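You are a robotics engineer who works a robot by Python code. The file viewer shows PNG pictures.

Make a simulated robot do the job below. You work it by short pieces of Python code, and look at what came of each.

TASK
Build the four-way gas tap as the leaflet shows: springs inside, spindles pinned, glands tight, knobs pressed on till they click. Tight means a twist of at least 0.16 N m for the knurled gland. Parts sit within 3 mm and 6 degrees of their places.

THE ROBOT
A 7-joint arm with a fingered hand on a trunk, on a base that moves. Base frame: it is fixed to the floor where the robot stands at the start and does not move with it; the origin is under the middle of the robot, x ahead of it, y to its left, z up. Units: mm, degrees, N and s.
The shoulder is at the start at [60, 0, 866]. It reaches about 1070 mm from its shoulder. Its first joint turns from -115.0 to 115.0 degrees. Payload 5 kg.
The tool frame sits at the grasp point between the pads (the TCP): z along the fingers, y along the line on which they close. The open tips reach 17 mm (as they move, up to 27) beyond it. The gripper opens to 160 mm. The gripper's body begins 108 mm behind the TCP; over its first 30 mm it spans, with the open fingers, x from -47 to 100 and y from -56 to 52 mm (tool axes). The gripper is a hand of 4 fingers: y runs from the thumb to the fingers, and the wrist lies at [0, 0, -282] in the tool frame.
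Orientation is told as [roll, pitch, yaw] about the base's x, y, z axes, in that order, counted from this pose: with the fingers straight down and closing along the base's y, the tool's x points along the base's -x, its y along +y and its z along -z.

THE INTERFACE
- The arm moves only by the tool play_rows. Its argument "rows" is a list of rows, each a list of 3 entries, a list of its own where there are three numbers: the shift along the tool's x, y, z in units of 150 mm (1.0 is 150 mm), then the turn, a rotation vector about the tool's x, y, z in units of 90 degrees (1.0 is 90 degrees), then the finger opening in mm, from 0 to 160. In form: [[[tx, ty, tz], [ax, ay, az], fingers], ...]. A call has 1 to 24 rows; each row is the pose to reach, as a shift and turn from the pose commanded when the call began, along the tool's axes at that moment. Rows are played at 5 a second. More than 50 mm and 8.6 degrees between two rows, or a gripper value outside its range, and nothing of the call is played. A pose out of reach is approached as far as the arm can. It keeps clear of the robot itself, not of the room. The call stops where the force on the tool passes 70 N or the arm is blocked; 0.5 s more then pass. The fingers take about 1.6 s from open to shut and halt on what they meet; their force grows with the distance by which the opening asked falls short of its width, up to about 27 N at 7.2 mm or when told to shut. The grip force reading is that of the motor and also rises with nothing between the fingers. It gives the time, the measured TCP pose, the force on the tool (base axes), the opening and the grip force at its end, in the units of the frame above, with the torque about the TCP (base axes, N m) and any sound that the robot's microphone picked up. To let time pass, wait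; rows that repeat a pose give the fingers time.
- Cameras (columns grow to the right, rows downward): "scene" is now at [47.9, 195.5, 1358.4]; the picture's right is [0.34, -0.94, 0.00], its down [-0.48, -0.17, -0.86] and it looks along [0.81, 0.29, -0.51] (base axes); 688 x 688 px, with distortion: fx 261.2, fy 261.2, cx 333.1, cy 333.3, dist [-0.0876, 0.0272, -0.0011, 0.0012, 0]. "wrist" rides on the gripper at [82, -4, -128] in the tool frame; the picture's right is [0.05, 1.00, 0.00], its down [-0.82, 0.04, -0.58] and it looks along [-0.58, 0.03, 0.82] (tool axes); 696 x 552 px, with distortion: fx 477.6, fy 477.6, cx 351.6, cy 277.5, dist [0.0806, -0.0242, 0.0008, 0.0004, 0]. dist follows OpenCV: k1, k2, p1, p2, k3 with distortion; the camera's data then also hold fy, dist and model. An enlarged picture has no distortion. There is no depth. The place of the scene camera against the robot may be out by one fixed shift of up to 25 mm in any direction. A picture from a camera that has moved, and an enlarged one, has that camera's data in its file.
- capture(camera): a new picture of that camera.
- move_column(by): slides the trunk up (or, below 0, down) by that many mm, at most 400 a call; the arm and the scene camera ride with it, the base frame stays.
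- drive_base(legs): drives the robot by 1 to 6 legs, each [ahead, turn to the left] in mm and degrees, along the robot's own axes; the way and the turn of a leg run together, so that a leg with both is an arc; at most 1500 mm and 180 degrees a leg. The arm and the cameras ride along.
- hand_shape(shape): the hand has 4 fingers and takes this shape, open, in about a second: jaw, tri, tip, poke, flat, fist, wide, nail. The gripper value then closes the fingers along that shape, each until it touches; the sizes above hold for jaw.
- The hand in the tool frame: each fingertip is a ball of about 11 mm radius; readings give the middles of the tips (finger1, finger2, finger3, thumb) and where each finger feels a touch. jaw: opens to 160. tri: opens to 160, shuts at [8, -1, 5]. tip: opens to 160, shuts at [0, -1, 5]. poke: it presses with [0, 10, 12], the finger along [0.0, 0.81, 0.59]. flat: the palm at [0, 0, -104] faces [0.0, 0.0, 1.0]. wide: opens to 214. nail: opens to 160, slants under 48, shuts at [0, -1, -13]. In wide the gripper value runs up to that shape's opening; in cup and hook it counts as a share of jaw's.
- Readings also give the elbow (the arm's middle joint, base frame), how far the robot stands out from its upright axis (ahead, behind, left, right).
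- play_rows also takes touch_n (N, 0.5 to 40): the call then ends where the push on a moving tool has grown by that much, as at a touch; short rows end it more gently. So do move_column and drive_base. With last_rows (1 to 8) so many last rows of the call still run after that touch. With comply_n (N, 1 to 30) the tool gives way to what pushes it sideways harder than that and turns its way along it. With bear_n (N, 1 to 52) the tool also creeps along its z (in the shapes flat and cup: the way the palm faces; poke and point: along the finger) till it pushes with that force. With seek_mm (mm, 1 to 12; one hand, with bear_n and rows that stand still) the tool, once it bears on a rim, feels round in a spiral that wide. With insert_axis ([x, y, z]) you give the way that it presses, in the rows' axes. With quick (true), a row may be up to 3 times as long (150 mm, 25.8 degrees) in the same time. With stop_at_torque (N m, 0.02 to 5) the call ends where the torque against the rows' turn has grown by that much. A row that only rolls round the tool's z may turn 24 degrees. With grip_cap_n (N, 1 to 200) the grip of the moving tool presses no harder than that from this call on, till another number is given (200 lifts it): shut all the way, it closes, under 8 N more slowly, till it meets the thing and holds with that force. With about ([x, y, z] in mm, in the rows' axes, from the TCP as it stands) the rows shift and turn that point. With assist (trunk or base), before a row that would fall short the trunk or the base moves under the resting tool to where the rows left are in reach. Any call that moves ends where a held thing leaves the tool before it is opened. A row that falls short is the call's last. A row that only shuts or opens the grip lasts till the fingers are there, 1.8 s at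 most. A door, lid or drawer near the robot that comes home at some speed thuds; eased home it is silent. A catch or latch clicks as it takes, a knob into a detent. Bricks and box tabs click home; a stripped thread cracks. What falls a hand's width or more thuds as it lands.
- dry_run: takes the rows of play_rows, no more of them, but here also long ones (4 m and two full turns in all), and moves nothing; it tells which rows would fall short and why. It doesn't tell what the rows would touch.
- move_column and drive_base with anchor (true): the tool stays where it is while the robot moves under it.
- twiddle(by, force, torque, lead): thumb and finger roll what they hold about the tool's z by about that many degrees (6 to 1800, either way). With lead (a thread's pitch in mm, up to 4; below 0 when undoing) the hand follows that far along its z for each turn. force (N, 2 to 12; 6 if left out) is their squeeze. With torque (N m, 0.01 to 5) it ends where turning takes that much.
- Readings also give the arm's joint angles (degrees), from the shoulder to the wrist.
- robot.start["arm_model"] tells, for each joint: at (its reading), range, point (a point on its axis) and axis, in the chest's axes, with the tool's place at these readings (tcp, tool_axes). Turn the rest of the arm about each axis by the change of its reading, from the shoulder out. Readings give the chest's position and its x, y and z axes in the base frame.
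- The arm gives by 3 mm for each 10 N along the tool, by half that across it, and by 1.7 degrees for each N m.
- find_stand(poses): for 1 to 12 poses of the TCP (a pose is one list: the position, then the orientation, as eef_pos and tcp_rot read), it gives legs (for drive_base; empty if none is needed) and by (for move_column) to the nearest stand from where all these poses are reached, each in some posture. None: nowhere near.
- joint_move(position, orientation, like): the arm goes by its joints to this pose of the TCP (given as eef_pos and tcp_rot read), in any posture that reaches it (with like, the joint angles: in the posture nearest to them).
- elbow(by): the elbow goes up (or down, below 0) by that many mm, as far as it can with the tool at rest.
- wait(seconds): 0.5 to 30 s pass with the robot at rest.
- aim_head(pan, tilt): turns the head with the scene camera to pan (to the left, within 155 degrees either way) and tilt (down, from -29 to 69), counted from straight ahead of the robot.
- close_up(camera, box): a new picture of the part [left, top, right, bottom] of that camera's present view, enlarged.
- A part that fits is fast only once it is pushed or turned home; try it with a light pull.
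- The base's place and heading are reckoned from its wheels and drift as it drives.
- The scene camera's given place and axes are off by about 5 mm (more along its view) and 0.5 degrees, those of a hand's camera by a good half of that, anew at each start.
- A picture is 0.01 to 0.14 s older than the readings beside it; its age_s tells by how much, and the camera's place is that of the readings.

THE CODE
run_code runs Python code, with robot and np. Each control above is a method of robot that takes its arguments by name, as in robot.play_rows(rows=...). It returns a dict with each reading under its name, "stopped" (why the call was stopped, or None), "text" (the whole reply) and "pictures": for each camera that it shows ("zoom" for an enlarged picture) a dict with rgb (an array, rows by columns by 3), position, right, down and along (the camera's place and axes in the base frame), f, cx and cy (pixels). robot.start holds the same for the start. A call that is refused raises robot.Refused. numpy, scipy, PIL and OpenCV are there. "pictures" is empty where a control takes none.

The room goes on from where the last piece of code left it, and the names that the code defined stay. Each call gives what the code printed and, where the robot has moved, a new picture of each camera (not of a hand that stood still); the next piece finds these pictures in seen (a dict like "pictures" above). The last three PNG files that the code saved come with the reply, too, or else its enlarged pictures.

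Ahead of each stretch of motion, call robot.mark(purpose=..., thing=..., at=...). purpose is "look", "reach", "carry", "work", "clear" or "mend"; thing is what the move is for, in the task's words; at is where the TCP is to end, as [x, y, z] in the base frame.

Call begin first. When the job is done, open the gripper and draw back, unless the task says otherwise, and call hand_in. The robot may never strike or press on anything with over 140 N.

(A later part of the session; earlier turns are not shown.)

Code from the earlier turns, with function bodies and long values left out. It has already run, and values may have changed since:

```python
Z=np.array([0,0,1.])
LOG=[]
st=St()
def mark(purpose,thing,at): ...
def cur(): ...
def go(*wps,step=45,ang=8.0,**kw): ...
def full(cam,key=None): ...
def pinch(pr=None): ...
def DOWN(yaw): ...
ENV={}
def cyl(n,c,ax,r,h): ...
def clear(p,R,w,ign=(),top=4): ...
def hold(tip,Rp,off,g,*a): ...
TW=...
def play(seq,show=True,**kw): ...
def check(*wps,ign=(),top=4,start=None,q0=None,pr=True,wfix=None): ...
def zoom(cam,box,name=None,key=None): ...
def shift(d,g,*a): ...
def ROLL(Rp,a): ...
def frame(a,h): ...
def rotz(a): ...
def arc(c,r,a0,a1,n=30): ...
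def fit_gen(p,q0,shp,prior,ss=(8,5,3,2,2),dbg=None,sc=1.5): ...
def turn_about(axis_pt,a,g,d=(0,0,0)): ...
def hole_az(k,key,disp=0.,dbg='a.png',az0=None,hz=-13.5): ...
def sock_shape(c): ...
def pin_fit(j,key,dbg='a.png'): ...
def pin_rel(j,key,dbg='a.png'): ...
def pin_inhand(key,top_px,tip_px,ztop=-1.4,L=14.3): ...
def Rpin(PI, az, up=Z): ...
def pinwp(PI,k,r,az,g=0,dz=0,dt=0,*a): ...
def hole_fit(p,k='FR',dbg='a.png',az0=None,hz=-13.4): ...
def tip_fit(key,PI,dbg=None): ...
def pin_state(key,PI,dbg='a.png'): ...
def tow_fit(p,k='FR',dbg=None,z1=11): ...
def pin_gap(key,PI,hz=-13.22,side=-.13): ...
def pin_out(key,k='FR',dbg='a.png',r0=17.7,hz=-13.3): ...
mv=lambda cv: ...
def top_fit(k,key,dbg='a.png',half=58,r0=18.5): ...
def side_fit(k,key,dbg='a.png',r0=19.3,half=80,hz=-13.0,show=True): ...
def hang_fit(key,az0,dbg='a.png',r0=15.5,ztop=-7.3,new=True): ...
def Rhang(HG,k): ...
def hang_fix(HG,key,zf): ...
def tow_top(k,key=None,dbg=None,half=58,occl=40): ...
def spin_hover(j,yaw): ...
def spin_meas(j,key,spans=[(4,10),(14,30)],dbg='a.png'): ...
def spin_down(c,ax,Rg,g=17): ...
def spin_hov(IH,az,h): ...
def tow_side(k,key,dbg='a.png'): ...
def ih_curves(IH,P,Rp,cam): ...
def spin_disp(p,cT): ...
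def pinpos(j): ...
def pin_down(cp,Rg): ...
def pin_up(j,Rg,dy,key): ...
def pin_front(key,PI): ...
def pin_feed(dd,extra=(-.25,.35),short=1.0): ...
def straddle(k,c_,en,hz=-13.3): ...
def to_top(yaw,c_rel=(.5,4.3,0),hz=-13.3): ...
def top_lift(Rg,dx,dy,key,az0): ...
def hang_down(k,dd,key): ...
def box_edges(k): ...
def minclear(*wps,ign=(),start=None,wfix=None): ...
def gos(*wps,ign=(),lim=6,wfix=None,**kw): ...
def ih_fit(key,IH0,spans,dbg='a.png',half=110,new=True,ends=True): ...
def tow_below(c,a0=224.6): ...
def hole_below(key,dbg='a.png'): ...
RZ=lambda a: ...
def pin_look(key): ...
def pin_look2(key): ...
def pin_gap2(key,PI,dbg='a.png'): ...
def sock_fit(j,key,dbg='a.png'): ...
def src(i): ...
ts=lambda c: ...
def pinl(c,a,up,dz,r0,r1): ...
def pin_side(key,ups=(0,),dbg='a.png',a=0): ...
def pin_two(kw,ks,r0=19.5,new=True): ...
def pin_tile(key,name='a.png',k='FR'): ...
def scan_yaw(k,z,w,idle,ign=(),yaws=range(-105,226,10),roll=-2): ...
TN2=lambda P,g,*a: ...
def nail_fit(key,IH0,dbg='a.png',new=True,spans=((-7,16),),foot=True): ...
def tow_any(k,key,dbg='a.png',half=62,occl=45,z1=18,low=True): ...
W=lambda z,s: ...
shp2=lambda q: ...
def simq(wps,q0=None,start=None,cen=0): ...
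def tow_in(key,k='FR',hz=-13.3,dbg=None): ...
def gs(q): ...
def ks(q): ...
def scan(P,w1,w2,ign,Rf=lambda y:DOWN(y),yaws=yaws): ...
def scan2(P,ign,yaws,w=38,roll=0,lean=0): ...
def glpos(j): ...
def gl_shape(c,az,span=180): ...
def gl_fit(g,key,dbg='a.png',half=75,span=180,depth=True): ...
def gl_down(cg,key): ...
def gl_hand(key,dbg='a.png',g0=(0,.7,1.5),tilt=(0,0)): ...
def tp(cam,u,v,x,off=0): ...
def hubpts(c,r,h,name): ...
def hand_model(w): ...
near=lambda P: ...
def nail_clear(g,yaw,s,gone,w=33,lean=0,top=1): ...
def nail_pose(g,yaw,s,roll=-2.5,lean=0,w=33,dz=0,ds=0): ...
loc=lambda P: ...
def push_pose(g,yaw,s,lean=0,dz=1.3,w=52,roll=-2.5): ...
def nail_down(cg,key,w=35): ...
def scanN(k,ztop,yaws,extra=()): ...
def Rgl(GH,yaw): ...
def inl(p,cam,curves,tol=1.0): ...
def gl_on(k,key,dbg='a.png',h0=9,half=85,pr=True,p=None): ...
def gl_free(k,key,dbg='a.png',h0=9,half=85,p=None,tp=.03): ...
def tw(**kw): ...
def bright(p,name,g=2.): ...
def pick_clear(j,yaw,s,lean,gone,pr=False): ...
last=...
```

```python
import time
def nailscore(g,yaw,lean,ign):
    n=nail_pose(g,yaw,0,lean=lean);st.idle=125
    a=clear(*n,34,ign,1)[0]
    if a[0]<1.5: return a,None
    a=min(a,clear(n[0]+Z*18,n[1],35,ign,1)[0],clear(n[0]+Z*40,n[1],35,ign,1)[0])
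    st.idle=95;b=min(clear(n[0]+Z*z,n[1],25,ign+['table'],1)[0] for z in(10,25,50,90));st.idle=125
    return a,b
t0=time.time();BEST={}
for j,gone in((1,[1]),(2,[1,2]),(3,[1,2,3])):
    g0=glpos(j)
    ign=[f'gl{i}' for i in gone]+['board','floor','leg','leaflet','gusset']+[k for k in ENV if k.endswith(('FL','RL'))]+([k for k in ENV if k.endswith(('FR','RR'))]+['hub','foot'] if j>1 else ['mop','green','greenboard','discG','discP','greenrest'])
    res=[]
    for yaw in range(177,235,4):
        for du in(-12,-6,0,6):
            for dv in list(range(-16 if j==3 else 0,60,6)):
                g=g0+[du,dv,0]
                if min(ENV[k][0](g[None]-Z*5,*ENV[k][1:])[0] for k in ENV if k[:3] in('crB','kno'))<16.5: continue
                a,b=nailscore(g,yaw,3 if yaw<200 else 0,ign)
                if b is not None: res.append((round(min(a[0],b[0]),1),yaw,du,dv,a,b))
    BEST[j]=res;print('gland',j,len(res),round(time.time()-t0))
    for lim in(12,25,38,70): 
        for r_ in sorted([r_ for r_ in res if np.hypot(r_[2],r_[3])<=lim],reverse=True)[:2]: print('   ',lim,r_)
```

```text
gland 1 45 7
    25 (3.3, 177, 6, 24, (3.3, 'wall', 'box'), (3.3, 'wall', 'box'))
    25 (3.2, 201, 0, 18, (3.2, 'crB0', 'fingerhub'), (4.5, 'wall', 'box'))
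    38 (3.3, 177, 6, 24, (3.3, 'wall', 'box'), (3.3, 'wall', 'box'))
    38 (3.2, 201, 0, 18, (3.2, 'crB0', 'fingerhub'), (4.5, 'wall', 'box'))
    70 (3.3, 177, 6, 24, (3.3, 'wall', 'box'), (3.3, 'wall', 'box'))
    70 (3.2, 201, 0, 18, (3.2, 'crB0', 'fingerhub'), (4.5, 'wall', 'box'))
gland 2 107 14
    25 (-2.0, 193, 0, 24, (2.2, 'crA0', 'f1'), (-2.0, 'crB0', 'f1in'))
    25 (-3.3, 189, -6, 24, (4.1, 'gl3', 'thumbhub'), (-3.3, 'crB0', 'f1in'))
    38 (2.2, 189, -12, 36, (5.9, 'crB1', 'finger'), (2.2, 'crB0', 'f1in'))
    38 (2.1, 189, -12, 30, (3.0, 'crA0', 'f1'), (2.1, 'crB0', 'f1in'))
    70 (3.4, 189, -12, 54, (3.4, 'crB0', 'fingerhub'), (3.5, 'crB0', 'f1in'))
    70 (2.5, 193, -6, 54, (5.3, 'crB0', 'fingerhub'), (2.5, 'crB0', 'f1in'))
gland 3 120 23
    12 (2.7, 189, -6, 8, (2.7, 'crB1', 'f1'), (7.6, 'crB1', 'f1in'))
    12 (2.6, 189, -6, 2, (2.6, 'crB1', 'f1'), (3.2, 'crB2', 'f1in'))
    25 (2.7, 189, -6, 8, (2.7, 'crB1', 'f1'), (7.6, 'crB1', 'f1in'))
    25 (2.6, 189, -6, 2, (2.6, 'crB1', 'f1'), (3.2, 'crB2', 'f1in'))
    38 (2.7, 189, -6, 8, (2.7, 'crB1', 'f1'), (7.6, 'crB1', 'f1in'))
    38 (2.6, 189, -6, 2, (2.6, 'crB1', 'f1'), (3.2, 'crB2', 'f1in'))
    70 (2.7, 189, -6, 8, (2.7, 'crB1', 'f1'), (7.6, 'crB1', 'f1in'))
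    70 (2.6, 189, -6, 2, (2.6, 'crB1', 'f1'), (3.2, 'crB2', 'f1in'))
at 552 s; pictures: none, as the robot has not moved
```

```python
def nailscore(g,yaw,lean,roll,ign):
    n=nail_pose(g,yaw,0,lean=lean,roll=roll);st.idle=125
    a=clear(*n,34,ign,1)[0]
    if a[0]<1.0: return a,None
    a=min(a,clear(n[0]+Z*18,n[1],35,ign,1)[0],clear(n[0]+Z*40,n[1],35,ign,1)[0])
    st.idle=95;b=min(clear(n[0]+Z*z,n[1],25,ign+['table']+[k for k in ENV if k[:2]=='cr'],1)[0] for z in(10,25,50,90));st.idle=125
    return a,b
def search(j,gone,dus,dvs,yaws,rolls=(-3.5,)):
    g0=glpos(j)
    ign=[f'gl{i}' for i in gone]+['board','floor','leg','leaflet','gusset']+[k for k in ENV if k.endswith(('FL','RL')) or k[:3]=='soc']+([k for k in ENV if k.endswith(('FR','RR'))]+['hub','foot'] if j>1 else ['mop','green','greenboard','discG','discP','greenrest'])
    res=[]
    for yaw in yaws:
      for roll in rolls:
        for du in dus:
            for dv in dvs:
                g=g0+[du,dv,0]
                if min(ENV[k][0](g[None]-Z*5,*ENV[k][1:])[0] for k in ENV if k[:3] in('crB','kno'))<16.5: continue
                a,b=nailscore(g,yaw,3 if yaw<203 else 0,roll,ign)
                if b is not None: res.append((round(min(a[0],b[0]),1),yaw,du,dv,roll,a,b))
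    print('gland',j,'gone',gone,len(res))
    for lim in(0,7,13,25,38): 
        for r_ in sorted([r_ for r_ in res if np.hypot(r_[2],r_[3])<=lim],reverse=True)[:2]: print('   ',lim,r_)
    return res
t0=time.time()
for j,gone in((3,[3]),(2,[2,3]),(1,[1,2,3])):
    search(j,gone,(-10,-5,0,5),(-30,-24,-18,-12,-6,0,6),range(177,216,3));print(time.time()-t0)
```

```text
gland 3 gone [3] 22
    0 (1.4, 204, 0, 0, -3.5, (1.4, 'gl2', 'fingerhub'), (1.6, 'gl1', 'f3in'))
    0 (-1.3, 201, 0, 0, -3.5, (1.1, 'gl2', 'fingerhub'), (-1.3, 'gl1', 'f3in'))
    7 (2.0, 204, 0, -6, -3.5, (2.0, 'crB1', 'f3'), (4.5, 'gl2', 'f3in'))
    7 (1.7, 201, 0, -6, -3.5, (1.7, 'gl1', 'f3'), (4.2, 'gl2', 'f3in'))
    13 (3.5, 201, -5, -6, -3.5, (3.5, 'crB1', 'f3'), (5.6, 'gl2', 'f3in'))
    13 (3.4, 198, -10, -6, -3.5, (3.4, 'gl1', 'f3'), (5.7, 'gl2', 'f3in'))
    25 (3.5, 201, -5, -6, -3.5, (3.5, 'crB1', 'f3'), (5.6, 'gl2', 'f3in'))
    25 (3.4, 198, -10, -6, -3.5, (3.4, 'gl1', 'f3'), (5.7, 'gl2', 'f3in'))
    38 (3.5, 201, -5, -6, -3.5, (3.5, 'crB1', 'f3'), (5.6, 'gl2', 'f3in'))
    38 (3.4, 198, -10, -6, -3.5, (3.4, 'gl1', 'f3'), (5.7, 'gl2', 'f3in'))
2.7301571369171143
gland 2 gone [2, 3] 102
    7 (1.1, 192, 0, -6, -3.5, (1.1, 'gl1', 'fingerhub'), (4.3, 'gl1', 'f3in'))
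    7 (1.0, 195, 0, -6, -3.5, (1.0, 'knob3', 'thumbhub'), (2.0, 'knob3', 'thumbhub'))
    13 (4.7, 198, -10, -6, -3.5, (4.7, 'crB0', 'f3'), (5.7, 'gl1', 'f3in'))
    13 (2.5, 198, -5, -6, -3.5, (2.5, 'knob3', 'thumbhub'), (4.2, 'knob3', 'thumbhub'))
    25 (4.7, 198, -10, -6, -3.5, (4.7, 'crB0', 'f3'), (5.7, 'gl1', 'f3in'))
    25 (2.5, 198, -5, -6, -3.5, (2.5, 'knob3', 'thumbhub'), (4.2, 'knob3', 'thumbhub'))
    38 (4.7, 198, -10, -6, -3.5, (4.7, 'crB0', 'f3'), (5.7, 'gl1', 'f3in'))
    38 (2.5, 198, -5, -6, -3.5, (2.5, 'knob3', 'thumbhub'), (4.2, 'knob3', 'thumbhub'))
7.296559810638428
gland 1 gone [1, 2, 3] 198
    0 (8.3, 183, 0, 0, -3.5, (8.3, 'table', 'thumb'), (8.6, 'wall', 'box'))
    0 (6.9, 186, 0, 0, -3.5, (7.4, 'nozRR', 'f3'), (6.9, 'nozRR', 'f3'))
    7 (8.3, 189, -5, 0, -3.5, (8.3, 'table', 'thumb'), (8.6, 'nozRR', 'f3'))
    7 (8.3, 186, 0, -6, -3.5, (8.3, 'table', 'thumb'), (8.5, 'wall', 'box'))
    13 (8.3, 192, -5, -12, -3.5, (8.3, 'table', 'thumb'), (10.4, 'knob2', 'thumbhub'))
    13 (8.3, 189, 0, -12, -3.5, (8.3, 'table', 'thumb'), (8.5, 'knob2', 'thumbhub'))
    25 (8.3, 195, -10, -12, -3.5, (8.3, 'table', 'thumb'), (12.3, 'knob2', 'thumbhub'))
    25 (8.3, 192, -5, -12, -3.5, (8.3, 'table', 'thumb'), (10.4, 'knob2', 'thumbhub'))
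    38 (8.3, 195, -10, -12, -3.5, (8.3, 'table', 'thumb'), (12.3, 'knob2', 'thumbhub'))
    38 (8.3, 192, -5, -12, -3.5, (8.3, 'table', 'thumb'), (10.4, 'knob2', 'thumbhub'))
15.750255346298218
at 552 s; pictures: none, as the robot has not moved
```

```python
def pk(j,gone,yaw,lean,roll,w=31,top=3):
    g=glpos(j);ign=[f'gl{i}' for i in gone]+['board','table']
    n=nail_pose(g,yaw,0,lean=lean,roll=roll,w=w);st.idle=125;a=clear(*n,w,ign,top)
    st.idle=95;b=min(clear(n[0]+Z*z,n[1],25,ign+[k for k in ENV if k[:2]=='cr'],1)[0] for z in(10,25,50,90));st.idle=125
    return a,b
for yaw in(200,202,204,206,208): print(3,yaw,pk(3,[3],yaw,0,-3.5))
for yaw in(186,189,192,195,198): print(2,yaw,pk(2,[2,3],yaw,2,-3.5))
for yaw in(183,186,189): print(1,yaw,pk(1,[1,2,3],yaw,3,-3))
def scanP(k,yaws,extra=()):
    for kk in extra: cyl('Gx'+kk,TW[kk]-Z*2.6,Z,14.5,12)
    for y in yaws:
        m=[]
        for w,idle in((24,95),(34,125)):
            st.idle=idle;p,R,_=hold(TW[k]+Z*11,ROLL(DOWN(y),-2.5),np.array([0,-.5,-17.3]),w);m.append(clear(p,R,w,('S'+k,'tow'+k,'pin'+k),1)[0])
        print('  ',k,y,m)
    for kk in extra: ENV.pop('Gx'+kk)
    st.idle=125
scanP('RR',(215,220,225,230,235,245,250))
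scanP('FL',(215,220,225,230,235,240),('RR',))
scanP('RL',(145,150,155,160,165,170),('RR','FL'))
```

```text
3 200 ([(-1.4, 'gl1', 'f3'), (0.1, 'gl2', 'fingerhub'), (2.3, 'crA1', 'f1')], (-2.0, 'gl1', 'f3in'))
3 202 ([(0.3, 'gl2', 'fingerhub'), (0.4, 'gl1', 'f3'), (4.4, 'crA1', 'f1')], (-0.5, 'gl1', 'f3in'))
3 204 ([(1.5, 'gl2', 'fingerhub'), (1.8, 'crB1', 'f3'), (3.3, 'gl1', 'f3')], (1.6, 'gl1', 'f3in'))
3 206 ([(-1.3, 'crB1', 'f3'), (3.2, 'gl2', 'fingerhub'), (5.6, 'crB2', 'fingerhub')], (4.0, 'gl1', 'f3in'))
3 208 ([(-3.4, 'crB1', 'f3'), (5.1, 'gl2', 'fingerhub'), (5.8, 'crB2', 'fingerhub')], (6.6, 'gl1', 'f3in'))
2 186 ([(-4.5, 'crB0', 'f1'), (-0.7, 'gl1', 'finger'), (6.4, 'knob0', 'f3')], (7.7, 'wall', 'box'))
2 189 ([(-1.4, 'crB0', 'f1'), (-0.2, 'gl1', 'finger'), (7.1, 'knob3', 'thumbhub')], (7.8, 'wall', 'box'))
2 192 ([(0.4, 'gl1', 'fingerhub'), (3.6, 'crB0', 'f1'), (3.8, 'knob3', 'thumbhub')], (5.4, 'knob3', 'thumbhub'))
2 195 ([(0.5, 'gl1', 'fingerhub'), (0.7, 'knob3', 'thumbhub'), (1.9, 'crA0', 'f1')], (3.0, 'knob3', 'thumbhub'))
2 198 ([(-2.2, 'knob3', 'thumbhub'), (0.7, 'crA0', 'f1'), (0.7, 'gl1', 'fingerhub')], (1.1, 'knob3', 'thumbhub'))
1 183 ([(8.7, 'wall', 'box'), (14.0, 'knob2', 'thumbhub'), (18.2, 'nozRR', 'f3')], (8.7, 'wall', 'box'))
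1 186 ([(8.6, 'wall', 'box'), (10.7, 'knob2', 'thumbhub'), (16.8, 'nozRR', 'f3')], (6.7, 'nozRR', 'f3'))
1 189 ([(7.3, 'knob2', 'thumbhub'), (8.7, 'wall', 'box'), (14.7, 'crB0', 'fingerhub')], (6.5, 'nozRR', 'f3'))
   RR 215 [(-8.3, 'SFL', 'f1'), (-8.3, 'SFL', 'f1')]
   RR 220 [(2.3, 'SFL', 'f1'), (2.3, 'SFL', 'f1')]
   RR 225 [(12.9, 'SFL', 'f3'), (12.9, 'SFL', 'f3')]
   RR 230 [(2.1, 'SFL', 'f3'), (2.1, 'SFL', 'f3')]
   RR 235 [(-8.5, 'SFL', 'f3'), (-8.5, 'SFL', 'f3')]
   RR 245 [(-12.6, 'GFR', 'f1in'), (-4.7, 'SFL', 'f3')]
   RR 250 [(-16.0, 'SFR', 'f1in'), (5.3, 'SFL', 'f3')]
   FL 215 [(8.8, 'leaflet', 'f3in'), (22.9, 'leaflet', 'box')]
   FL 220 [(15.9, 'leaflet', 'f3in'), (18.6, 'leaflet', 'box')]
   FL 225 [(15.4, 'leaflet', 'box'), (15.4, 'leaflet', 'box')]
   FL 230 [(13.5, 'leaflet', 'box'), (13.5, 'leaflet', 'box')]
   FL 235 [(13.4, 'leaflet', 'box'), (13.4, 'leaflet', 'box')]
   FL 240 [(14.9, 'leaflet', 'box'), (14.9, 'leaflet', 'box')]
   RL 145 [(-5.4, 'wall', 'f3'), (-5.4, 'wall', 'f3')]
   RL 150 [(2.2, 'wall', 'f3'), (2.2, 'wall', 'f3')]
   RL 155 [(10.6, 'wall', 'f3'), (10.6, 'wall', 'f3')]
   RL 160 [(9.9, 'gusset', 'f1'), (8.9, 'GxRR', 'thumbhub')]
   RL 165 [(5.7, 'SRR', 'thumbbig'), (4.5, 'SRR', 'thumbbig')]
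   RL 170 [(5.0, 'SRR', 'thumbbig'), (4.0, 'SRR', 'thumbbig')]
at 552 s; pictures: none, as the robot has not moved
```

```python
st.idle=125;st.shape='nail'
g=glpos(3);yaw=204.3;roll=-3.3
n=nail_pose(g,yaw,0,roll=roll,w=31)
p0,R0=cur()
wps=[shift(Z*22,34.7,22),(p0+[2,-6,62],R0,31,30),(np.array([1020,290,945.]),n[1],31),(np.array([1078,110,900.]),n[1],31),(n[0]+[0,4,55],n[1],31,30),(n[0]+Z*20,n[1],31,14)]
q=check(*wps,top=6,ign=('GFR',));check(*wps[1:],start=wps[0][:2],top=6)
mark('reach','gland',g)
print(minclear(*wps[1:],start=wps[0][:2]))
```

```text
clear [(5.8, 'SFL', 'f3', 0), (8.3, 'wall', 'box', 52), (8.8, 'towFR', 'thumb', 0), (11.1, 'SFR', 'thumb', 3), (12.9, 'gl3', 'thumb', 57), (17.2, 'knob3', 'thumb', 57)] of 57 | arm (29.6, 'wall') q [  32.   74.   44.   40.  -69.   95. -157.] margin 14 ikerr 0.0
clear [(8.3, 'wall', 'box', 49), (11.1, 'SFR', 'thumb', 0), (12.5, 'GFR', 'thumb', 0), (12.9, 'gl3', 'thumb', 54), (17.2, 'knob3', 'thumb', 54), (17.2, 'mop', 'wrist', 54)] of 54 | arm (29.6, 'wall') q [  32.   74.   44.   40.  -69.   95. -157.] margin 14 ikerr 0.0
(8.3, 'wall', 'box')
at 552 s; pictures: none, as the robot has not moved
```

```python
r=go(*wps,grip_cap_n=25);print(r['joint angles'],r['fingertips'])
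cg=gl_fit(g,'g3h',span=60,half=80)
```

```text
t=555.6 pinch=[1090.35   59.49  806.24] z=[-0.02  0.04 -1.  ] x=[-0.91 -0.41 -0.  ] err=[ 0.54 -0.5   0.83] F=[-0.51  0.37  0.8 ] w=30.7 gf=0.0
[31.3, 73.2, 41.9, 39.4, -66.6, 94.3, -157.8] [[29.8, 122.8, -13.3], [0.5, 24.8, -11.9], [-30.0, 125.3, -14.7], [-0.2, -28.2, -13.7]]
gland top [1089.79   60.69  802.63] d [-0.3   1.36  0.63] 0.24 in pinch frame [0.03 1.18 3.66]
at 556 s; pictures: scene, wrist, a.png
```

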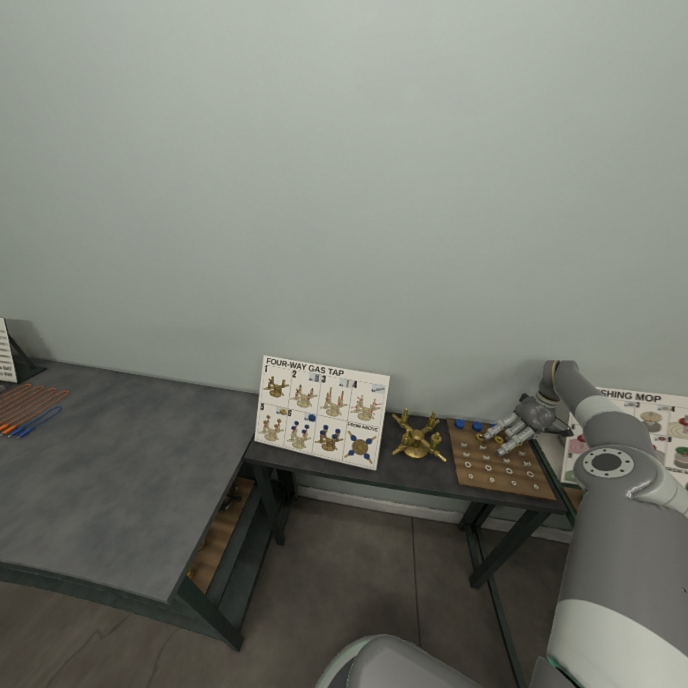

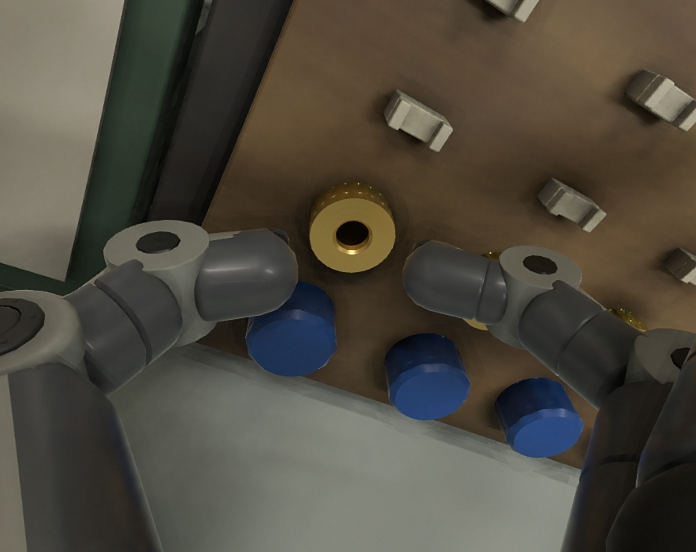

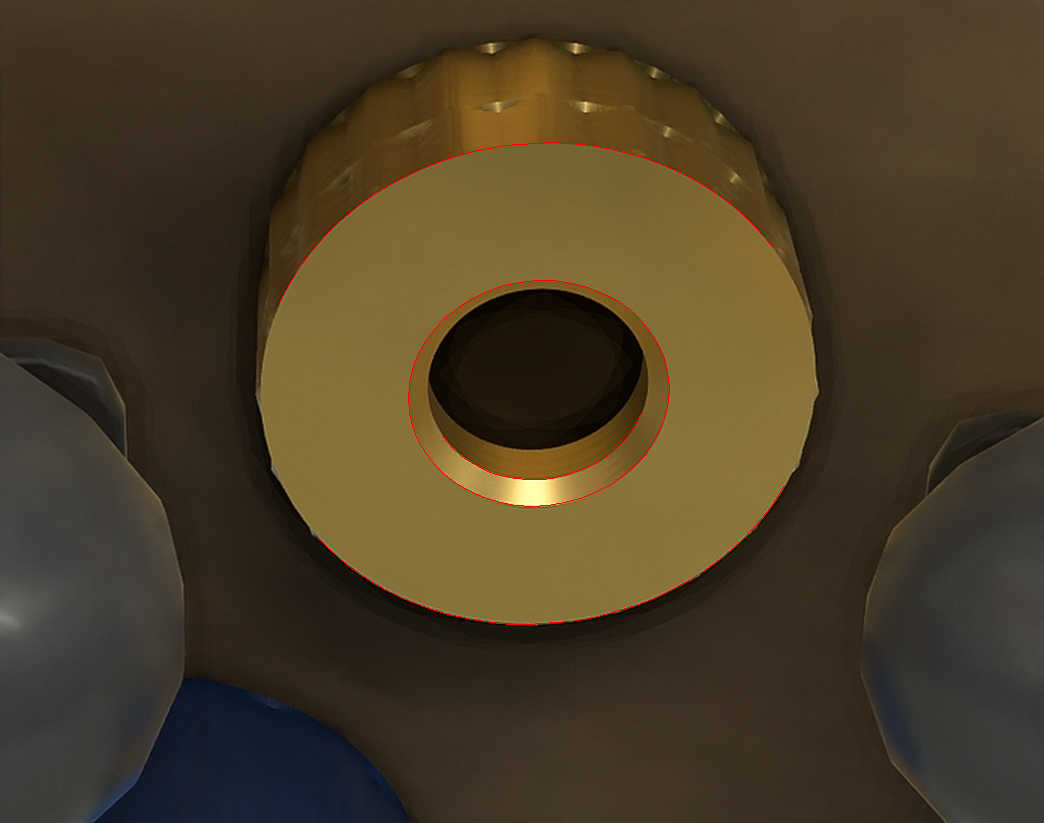

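```python
full('wrist','g3full');zoom('wrist',[230,260,600,552],None,'knobsA')
cg=nail_down(cg,'g3d',w=31);print(st.r['fingertips'],st.r.get('touch'))
z=zoom('scene',[455,400,545,490],'a.png')
```

```text
t=557.7 pinch=[1090.38   62.65  785.96] z=[-0.01  0.04 -1.  ] x=[-0.91 -0.42 -0.  ] err=[1.59 0.34 3.73] F=[-0.54  0.28  1.5 ] w=30.6 gf=0.0
   | touch: [-, -, -, [0.1, -28.9, -2.5]]
   | stopped in row 6: the force on the tool changed by as much as was asked; the commanded pose now lies on the row's line, as far along as the tool got
gland top [1090.06   61.06  803.01] d [0.27 0.37 0.38] 0.25 in pinch frame [  0.9   -0.63 -17.09]
[[29.8, 122.8, -13.3], [0.5, 24.8, -11.9], [-30.0, 125.3, -14.7], [0.3, -27.9, -14.1]] [None, None, None, [0.1, -28.9, -2.5]]
at 558 s; pictures: scene, wrist, b.png, a.png
```

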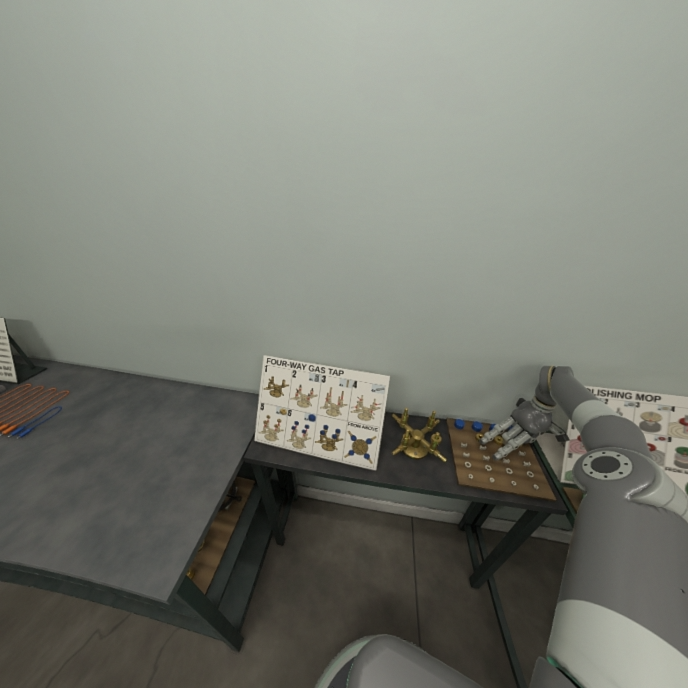

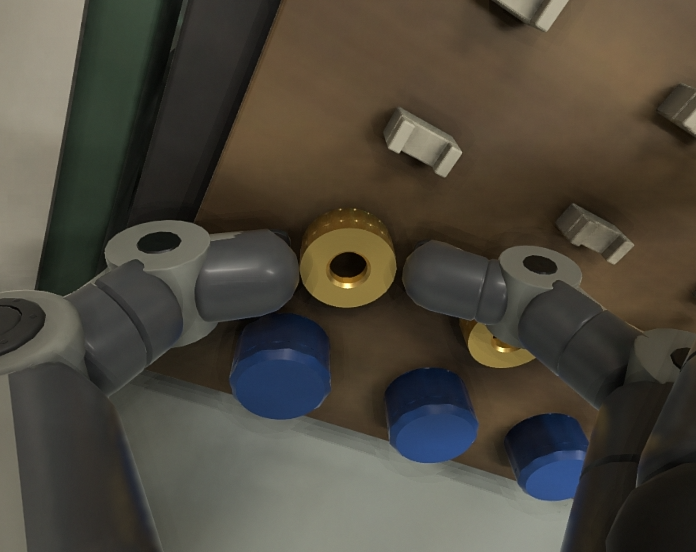

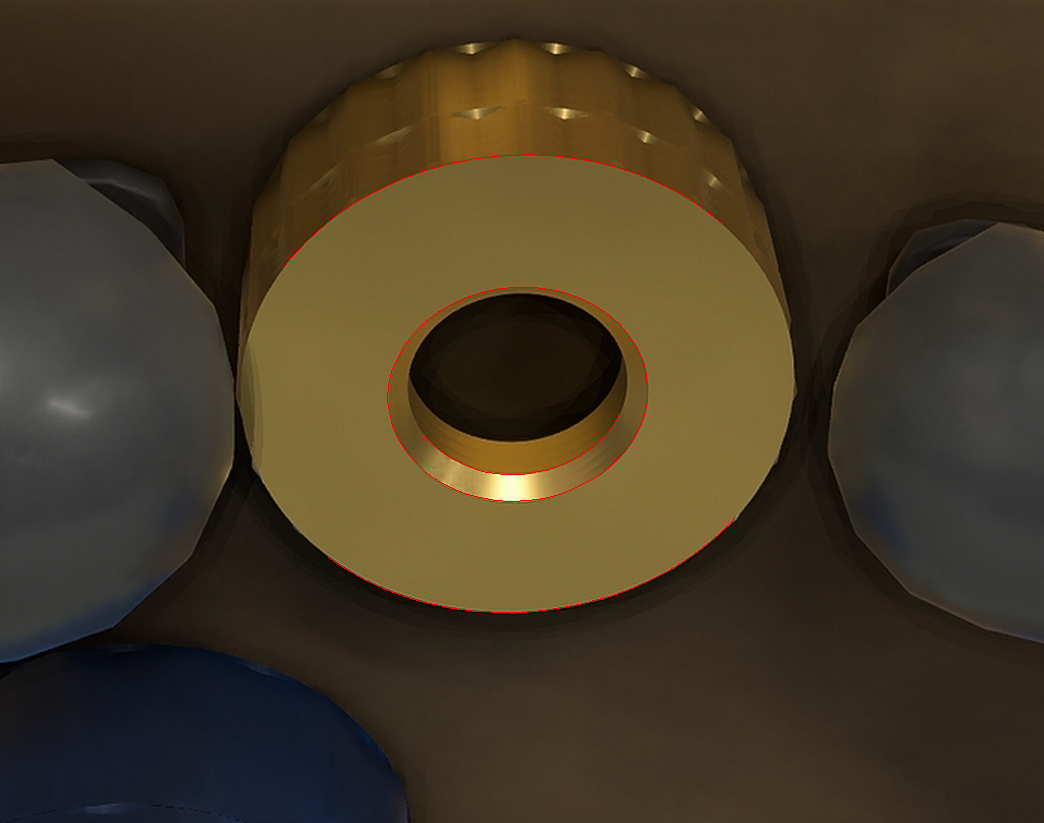

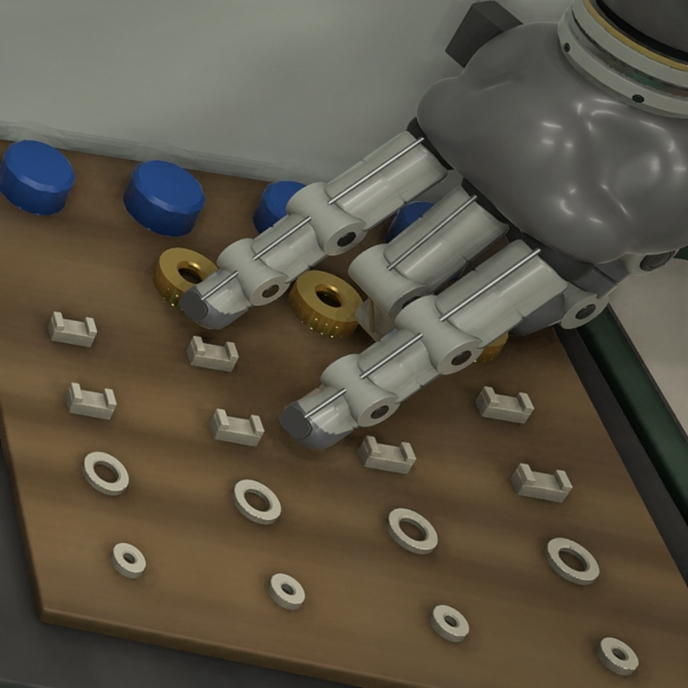

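```python
p0,R0=cur()
r=play([(p0,R0,0)],grip_cap_n=5,bear_n=3);print(st.r['fingertips'])
mark('carry','gland',TW['RR']+Z*10)
r=go(shift(Z*24,0,8));print(st.r['fingertips'])
GH=gl_hand('g3up',g0=(0,0,-17.3),tilt=(0,-2.5))
z=zoom('scene',[455,400,545,490],'b.png')
```

```text
t=559.4 pinch=[1088.33   62.45  785.62] z=[-0.02  0.05 -1.  ] x=[-0.91 -0.41 -0.  ] err=[-0.44  0.1  -0.49] F=[ 0.1  -0.03  4.  ] w=25.2 gf=5.2
   | touch: [[29.9, 108.1, 7.5], [0.4, 13.2, -10.6], [-31.3, 106.8, 6.7], [0.0, -18.7, -9.6]]
[[29.8, 107.9, -2.7], [0.1, 22.7, -11.9], [-30.3, 107.9, -2.4], [-0.3, -26.1, -13.7]]
t=560.4 pinch=[1088.71   61.34  807.19] z=[-0.01  0.04 -1.  ] x=[-0.91 -0.42 -0.  ] err=[-0.05 -1.03 -1.8 ] F=[-0.25  0.19 -0.7 ] w=24.8 gf=4.9
   | touch: [-, [-0.3, 14.1, -10.2], -, [-0.9, -14.9, -12.2]]
[[30.6, 101.2, 1.7], [0.1, 22.7, -11.9], [-29.6, 100.1, 1.8], [-0.3, -26.1, -13.7]]
gland top in pinch frame [  0.81  -0.18 -16.78] tilt [-0.58 -3.13] 0.23
at 560 s; pictures: scene, wrist, a.png, b.png
```

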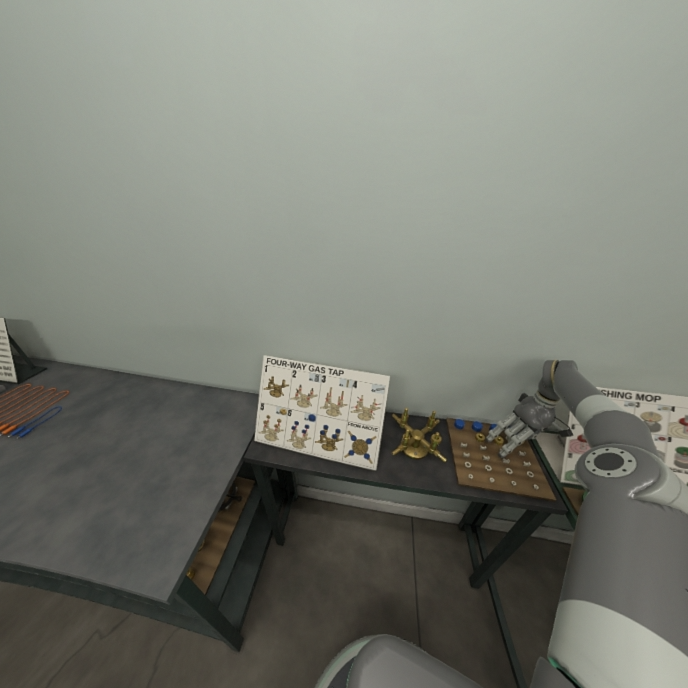

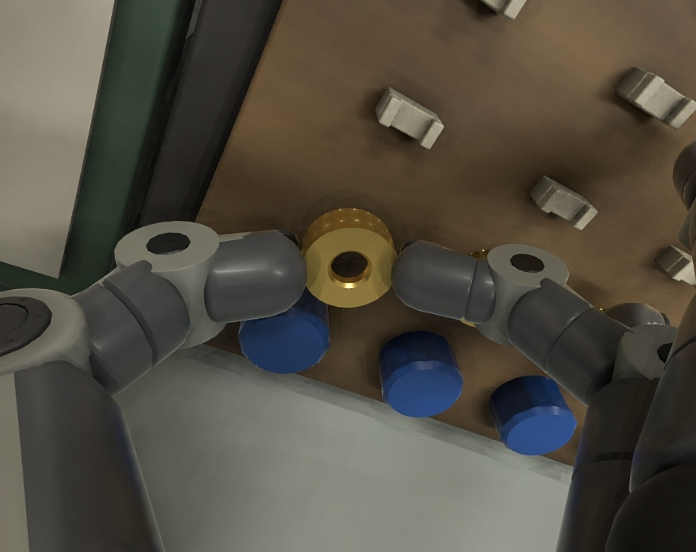

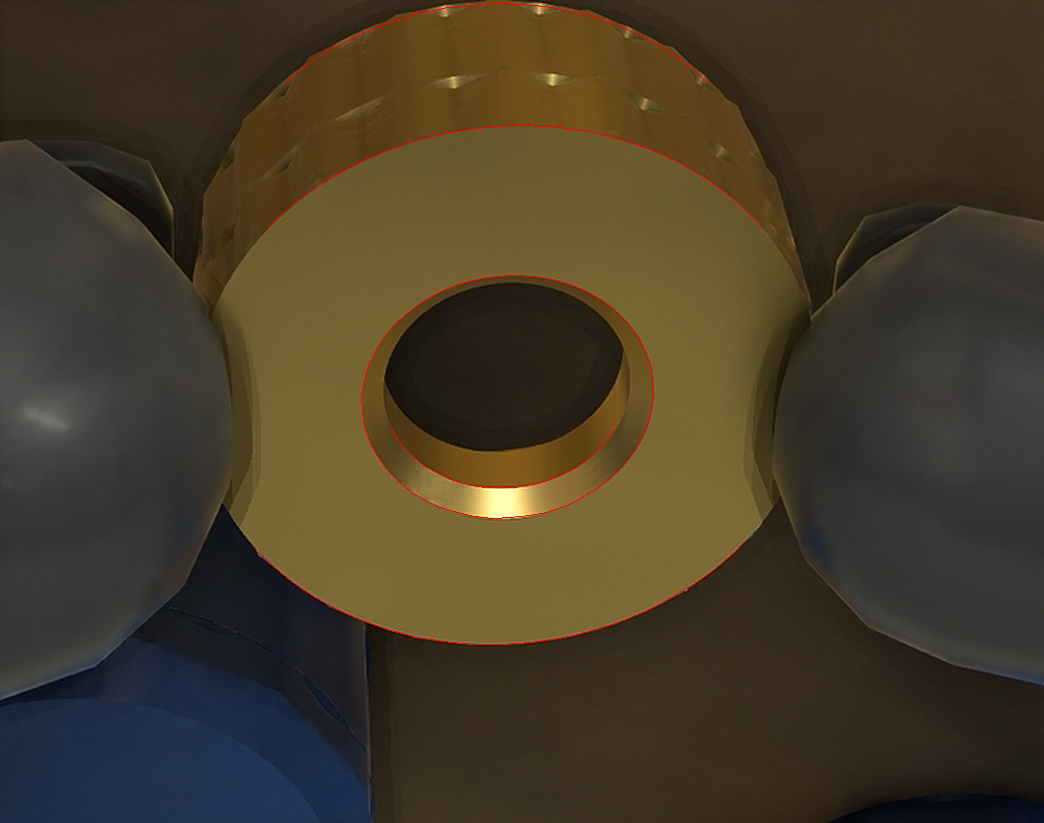

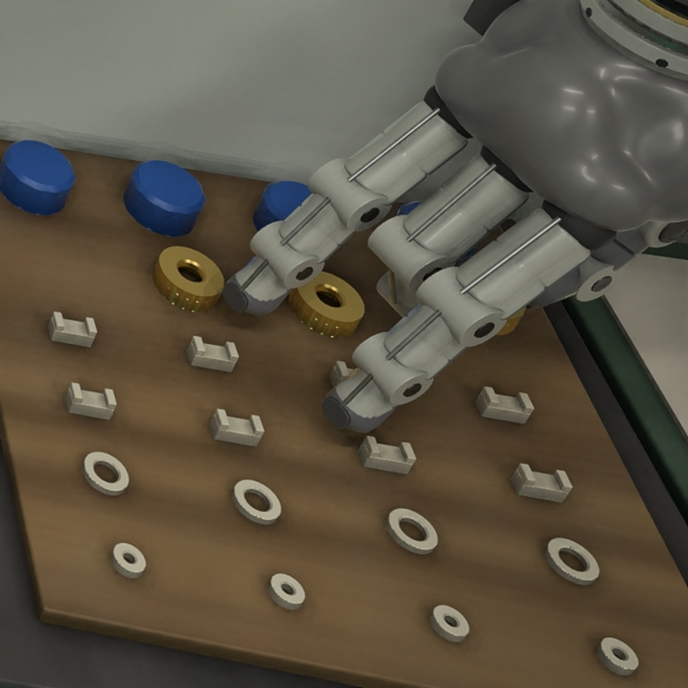

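```python
ENV.pop('gl3',None);st.idle=95
P,Rp=pinch(cur());top=P+Rp@GH[0]
Rd=Rgl(GH,225)
wps=[hold(top+[-4,6,28],Rp,GH[0],0,28),hold([1072,150,925],Rgl(GH,214),GH[0],0,35),hold([1074,290,956],Rgl(GH,223),GH[0],0,35),hold(TW['RR']+[0,-8,66],Rd,GH[0],0,30),hold(TW['RR']+Z*58,Rd,GH[0],0,15),hold(TW['RR']+Z*48,Rd,GH[0],0,10)]
q=check(*wps,wfix=24,top=5);check(hold(TW['RR']+Z*9,Rd,GH[0],0),start=wps[-1][:2],q0=q,wfix=24,top=4,ign=('SRR','towRR','pinRR'))
print(simq(wps)[1:])
```

```text
clear [(5.9, 'crA2', 'f1in', 0), (9.9, 'gl1', 'f3in', 0), (10.4, 'wall', 'box', 0), (15.4, 'SRR', 'thumb', 48), (16.1, 'crB1', 'f3in', 0)] of 48 | arm (31.7, 'wall') q [  21.   54.   51.   70.  -64.   91. -144.] margin 15 ikerr 0.0
clear [(12.2, 'SFL', 'f1', 3), (14.2, 'GFR', 'f1in', 4), (15.8, 'SRL', 'f3in', 4), (16.1, 'towFL', 'f1', 4)] of 4 | arm (34.3, 'wall') q [  21.   56.   50.   71.  -64.   88. -142.] margin 28 ikerr 0.0
(np.float64(0.010346495217452515), np.float64(14.307644299584439), np.float64(3.591524866760828), np.float64(98.98439644230018))
at 560 s; pictures: none, as the robot has not moved
```

```python
r=gos(*wps,wfix=24,lim=4);print(r['joint angles'])
def gl_hover(k,key):
    global GH
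    GH=gl_hand(key+'g',g0=GH[0],tilt=np.degrees(GH[1][:2]),dbg='b.png')
    c,e_=tow_top(k,key+'t','a.png',half=70,occl=75);P,Rp=pinch();dd=c-(P+Rp@GH[0]);print('tower - gland top',dd,e_,'axis',Rp@GH[1],'tower seen',c-TW[k]);return dd
dd=gl_hover('RR','g3RR')
```

```text
t=564.0 pinch=[1076.44  367.73  912.62] z=[-0.05  0.03 -1.  ] x=[-0.71 -0.71  0.01] err=[ 0.86 -0.15 -3.23] F=[ 1.01  0.52 -0.6 ] w=24.7 gf=4.8
   | touch: [-, [0.6, 14.2, -10.0], -, [-0.4, -14.8, -11.7]]
[20.8, 53.7, 50.3, 69.7, -63.5, 90.8, -144.1]
gland top in pinch frame [  0.71  -0.1  -16.52] tilt [-0.84 -3.89] 0.23
tower - gland top [ -0.44  -0.03 -43.44] 0.27342972395946874 axis [ 0.01 -0.01 -1.  ] tower seen [ 0.41 -0.04  1.08]
at 564 s; pictures: scene, wrist, b.png, a.png
```

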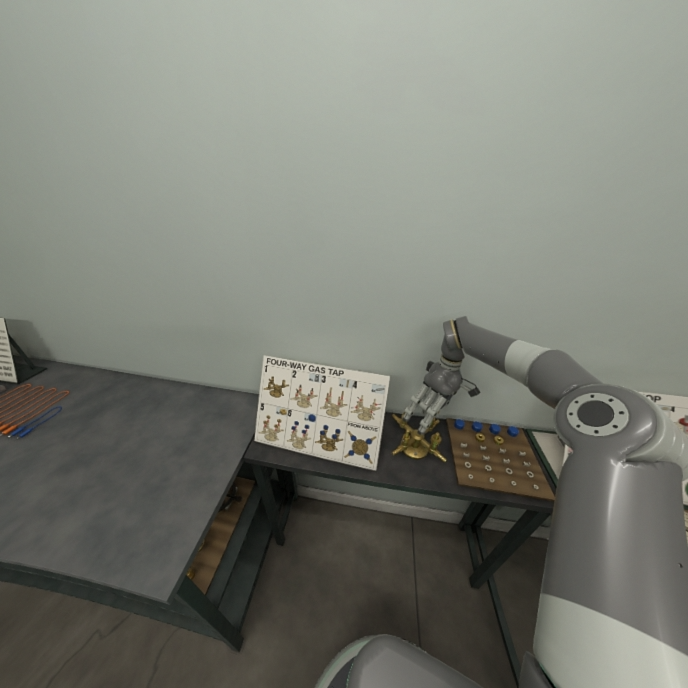

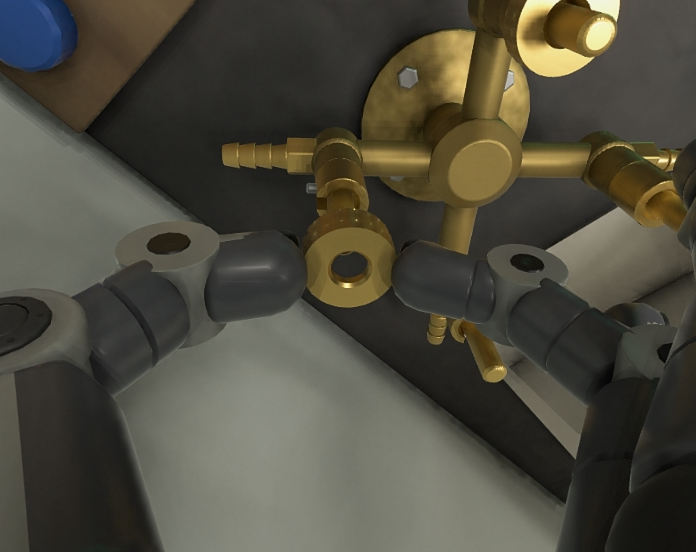

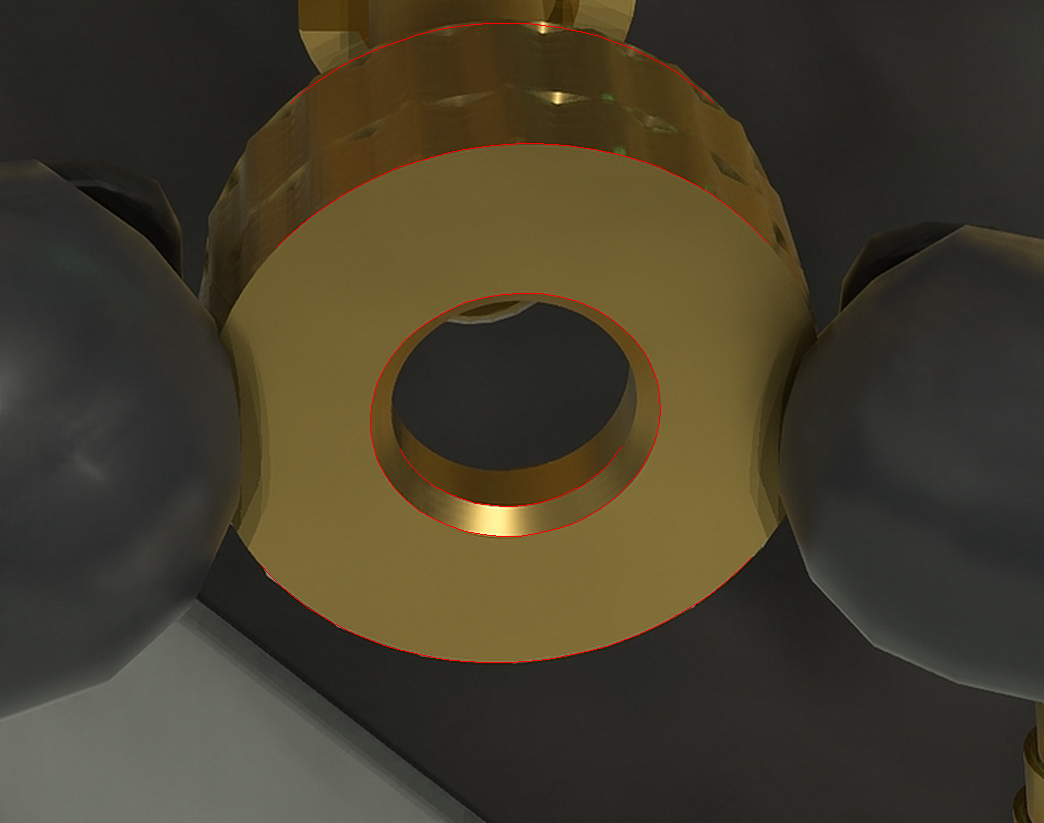

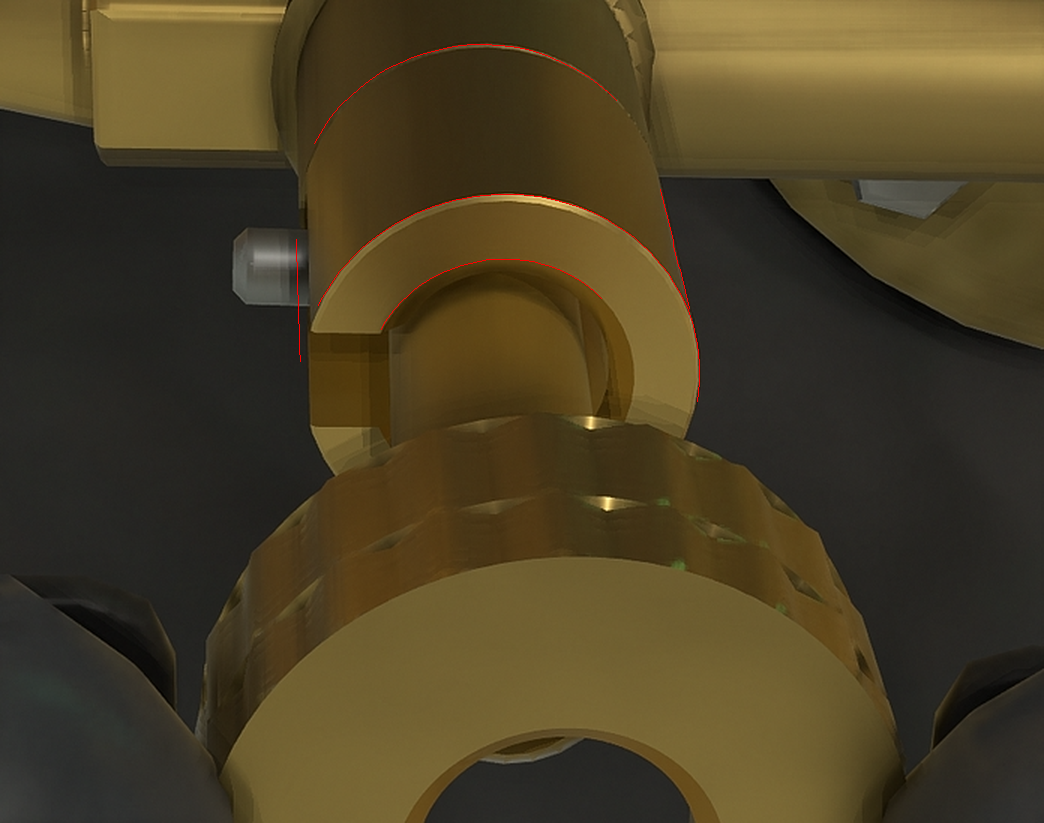

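```python
def gl_lower(k,dd,key):
    d=np.r_[dd[:2],0];h=-dd[2]
    r=go(shift(d-Z*3,0,3),shift(d-Z*(h-15),0,4.5),shift(d-Z*(h-9.5),0,1.5),touch_n=2.5)
    print(r['stopped'],r['force'],r.get('sound'))
    return gl_free(k,key,h0=10)
c,q=gl_lower('RR',dd,'g3seat')
```

```text
t=566.8 pinch=[1075.95  366.62  880.4 ] z=[-0.04  0.03 -1.  ] x=[-0.71 -0.71  0.01] err=[ 0.8  -1.23 -1.51] F=[-0.06 -0.19 -0.5 ] w=24.7 gf=4.9
   | touch: [-, [0.5, 14.2, -9.7], -, [0.6, -14.5, -10.5]]
None [0.0, -0.2, -0.5] None
spindle top-TW [ 1.17 -0.9  29.48] 0.54 | gland rel spindle [-0.67 -0.23 12.48 -0.47 -1.46] 0.25 0.97 | gland top in pinch frame [  0.59  -0.19 -16.69]
at 567 s; pictures: scene, wrist, a.png
```

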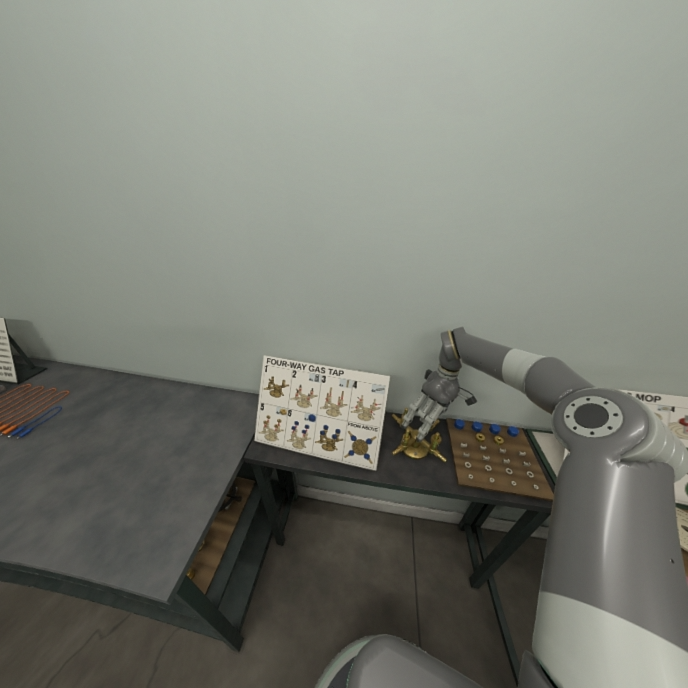

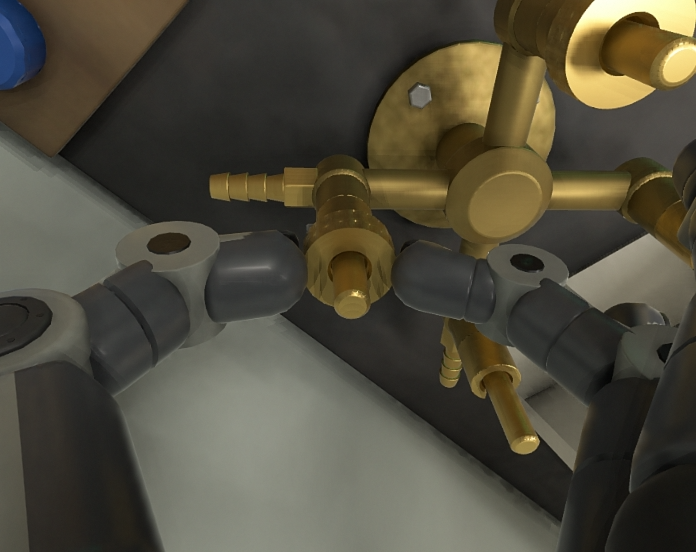

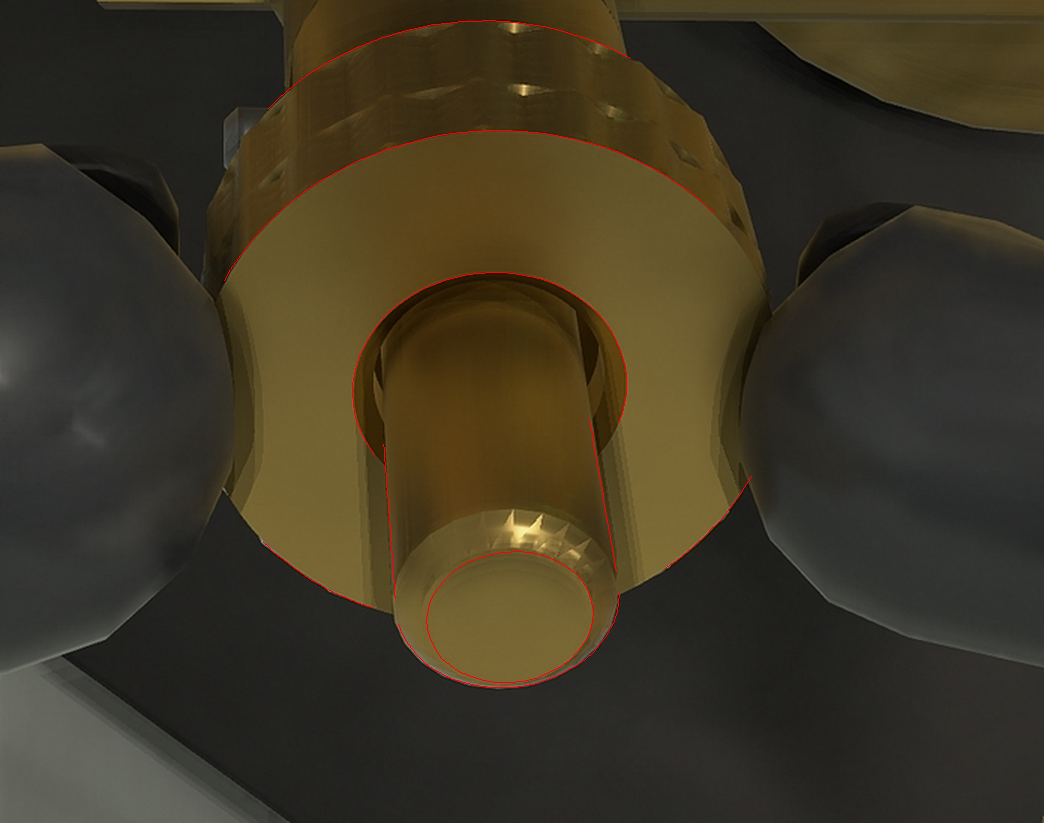

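```python
r=go(shift(-Z*3,0,1.5),touch_n=2.5)
mark('clear','gland',TW['RR']+Z*60)
r=play([(cur()[0],cur()[1],31)],grip_cap_n=25);st.idle=125
c,q=gl_free('RR','g3rel',h0=9.5);print(r['fingertips'])
```

```text
t=568.0 pinch=[1075.48  368.27  878.67] z=[-0.04  0.03 -1.  ] x=[-0.7  -0.71  0.01] err=[ 0.32  0.42 -0.24] F=[0.31 0.95 1.7 ] w=24.8 gf=4.9
   | touch: [-, [0.5, 13.8, -10.0], -, [0.0, -15.1, -11.9]]
   | stopped in row 2: the force on the tool changed by as much as was asked; the commanded pose now lies on the row's line, as far along as the tool got
t=569.1 pinch=[1075.9   368.27  876.84] z=[-0.04  0.03 -1.  ] x=[-0.71 -0.71  0.01] err=[ 0.75  0.42 -2.07] F=[ 0.13 -0.57 -0.6 ] w=30.8 gf=0.1
   | mean force: [-0.39, 0.29, 0.59]
spindle top-TW [ 0.61 -0.23 29.62] 0.81 | gland rel spindle [-0.34  0.89  9.85  0.56  0.45] 0.25 0.94 | gland top in pinch frame [  0.6    0.07 -17.75]
[[30.2, 115.4, -6.7], [0.4, 26.6, -12.5], [-29.6, 115.2, -6.3], [-0.1, -27.9, -14.4]]
at 569 s; pictures: scene, wrist, a.png
```

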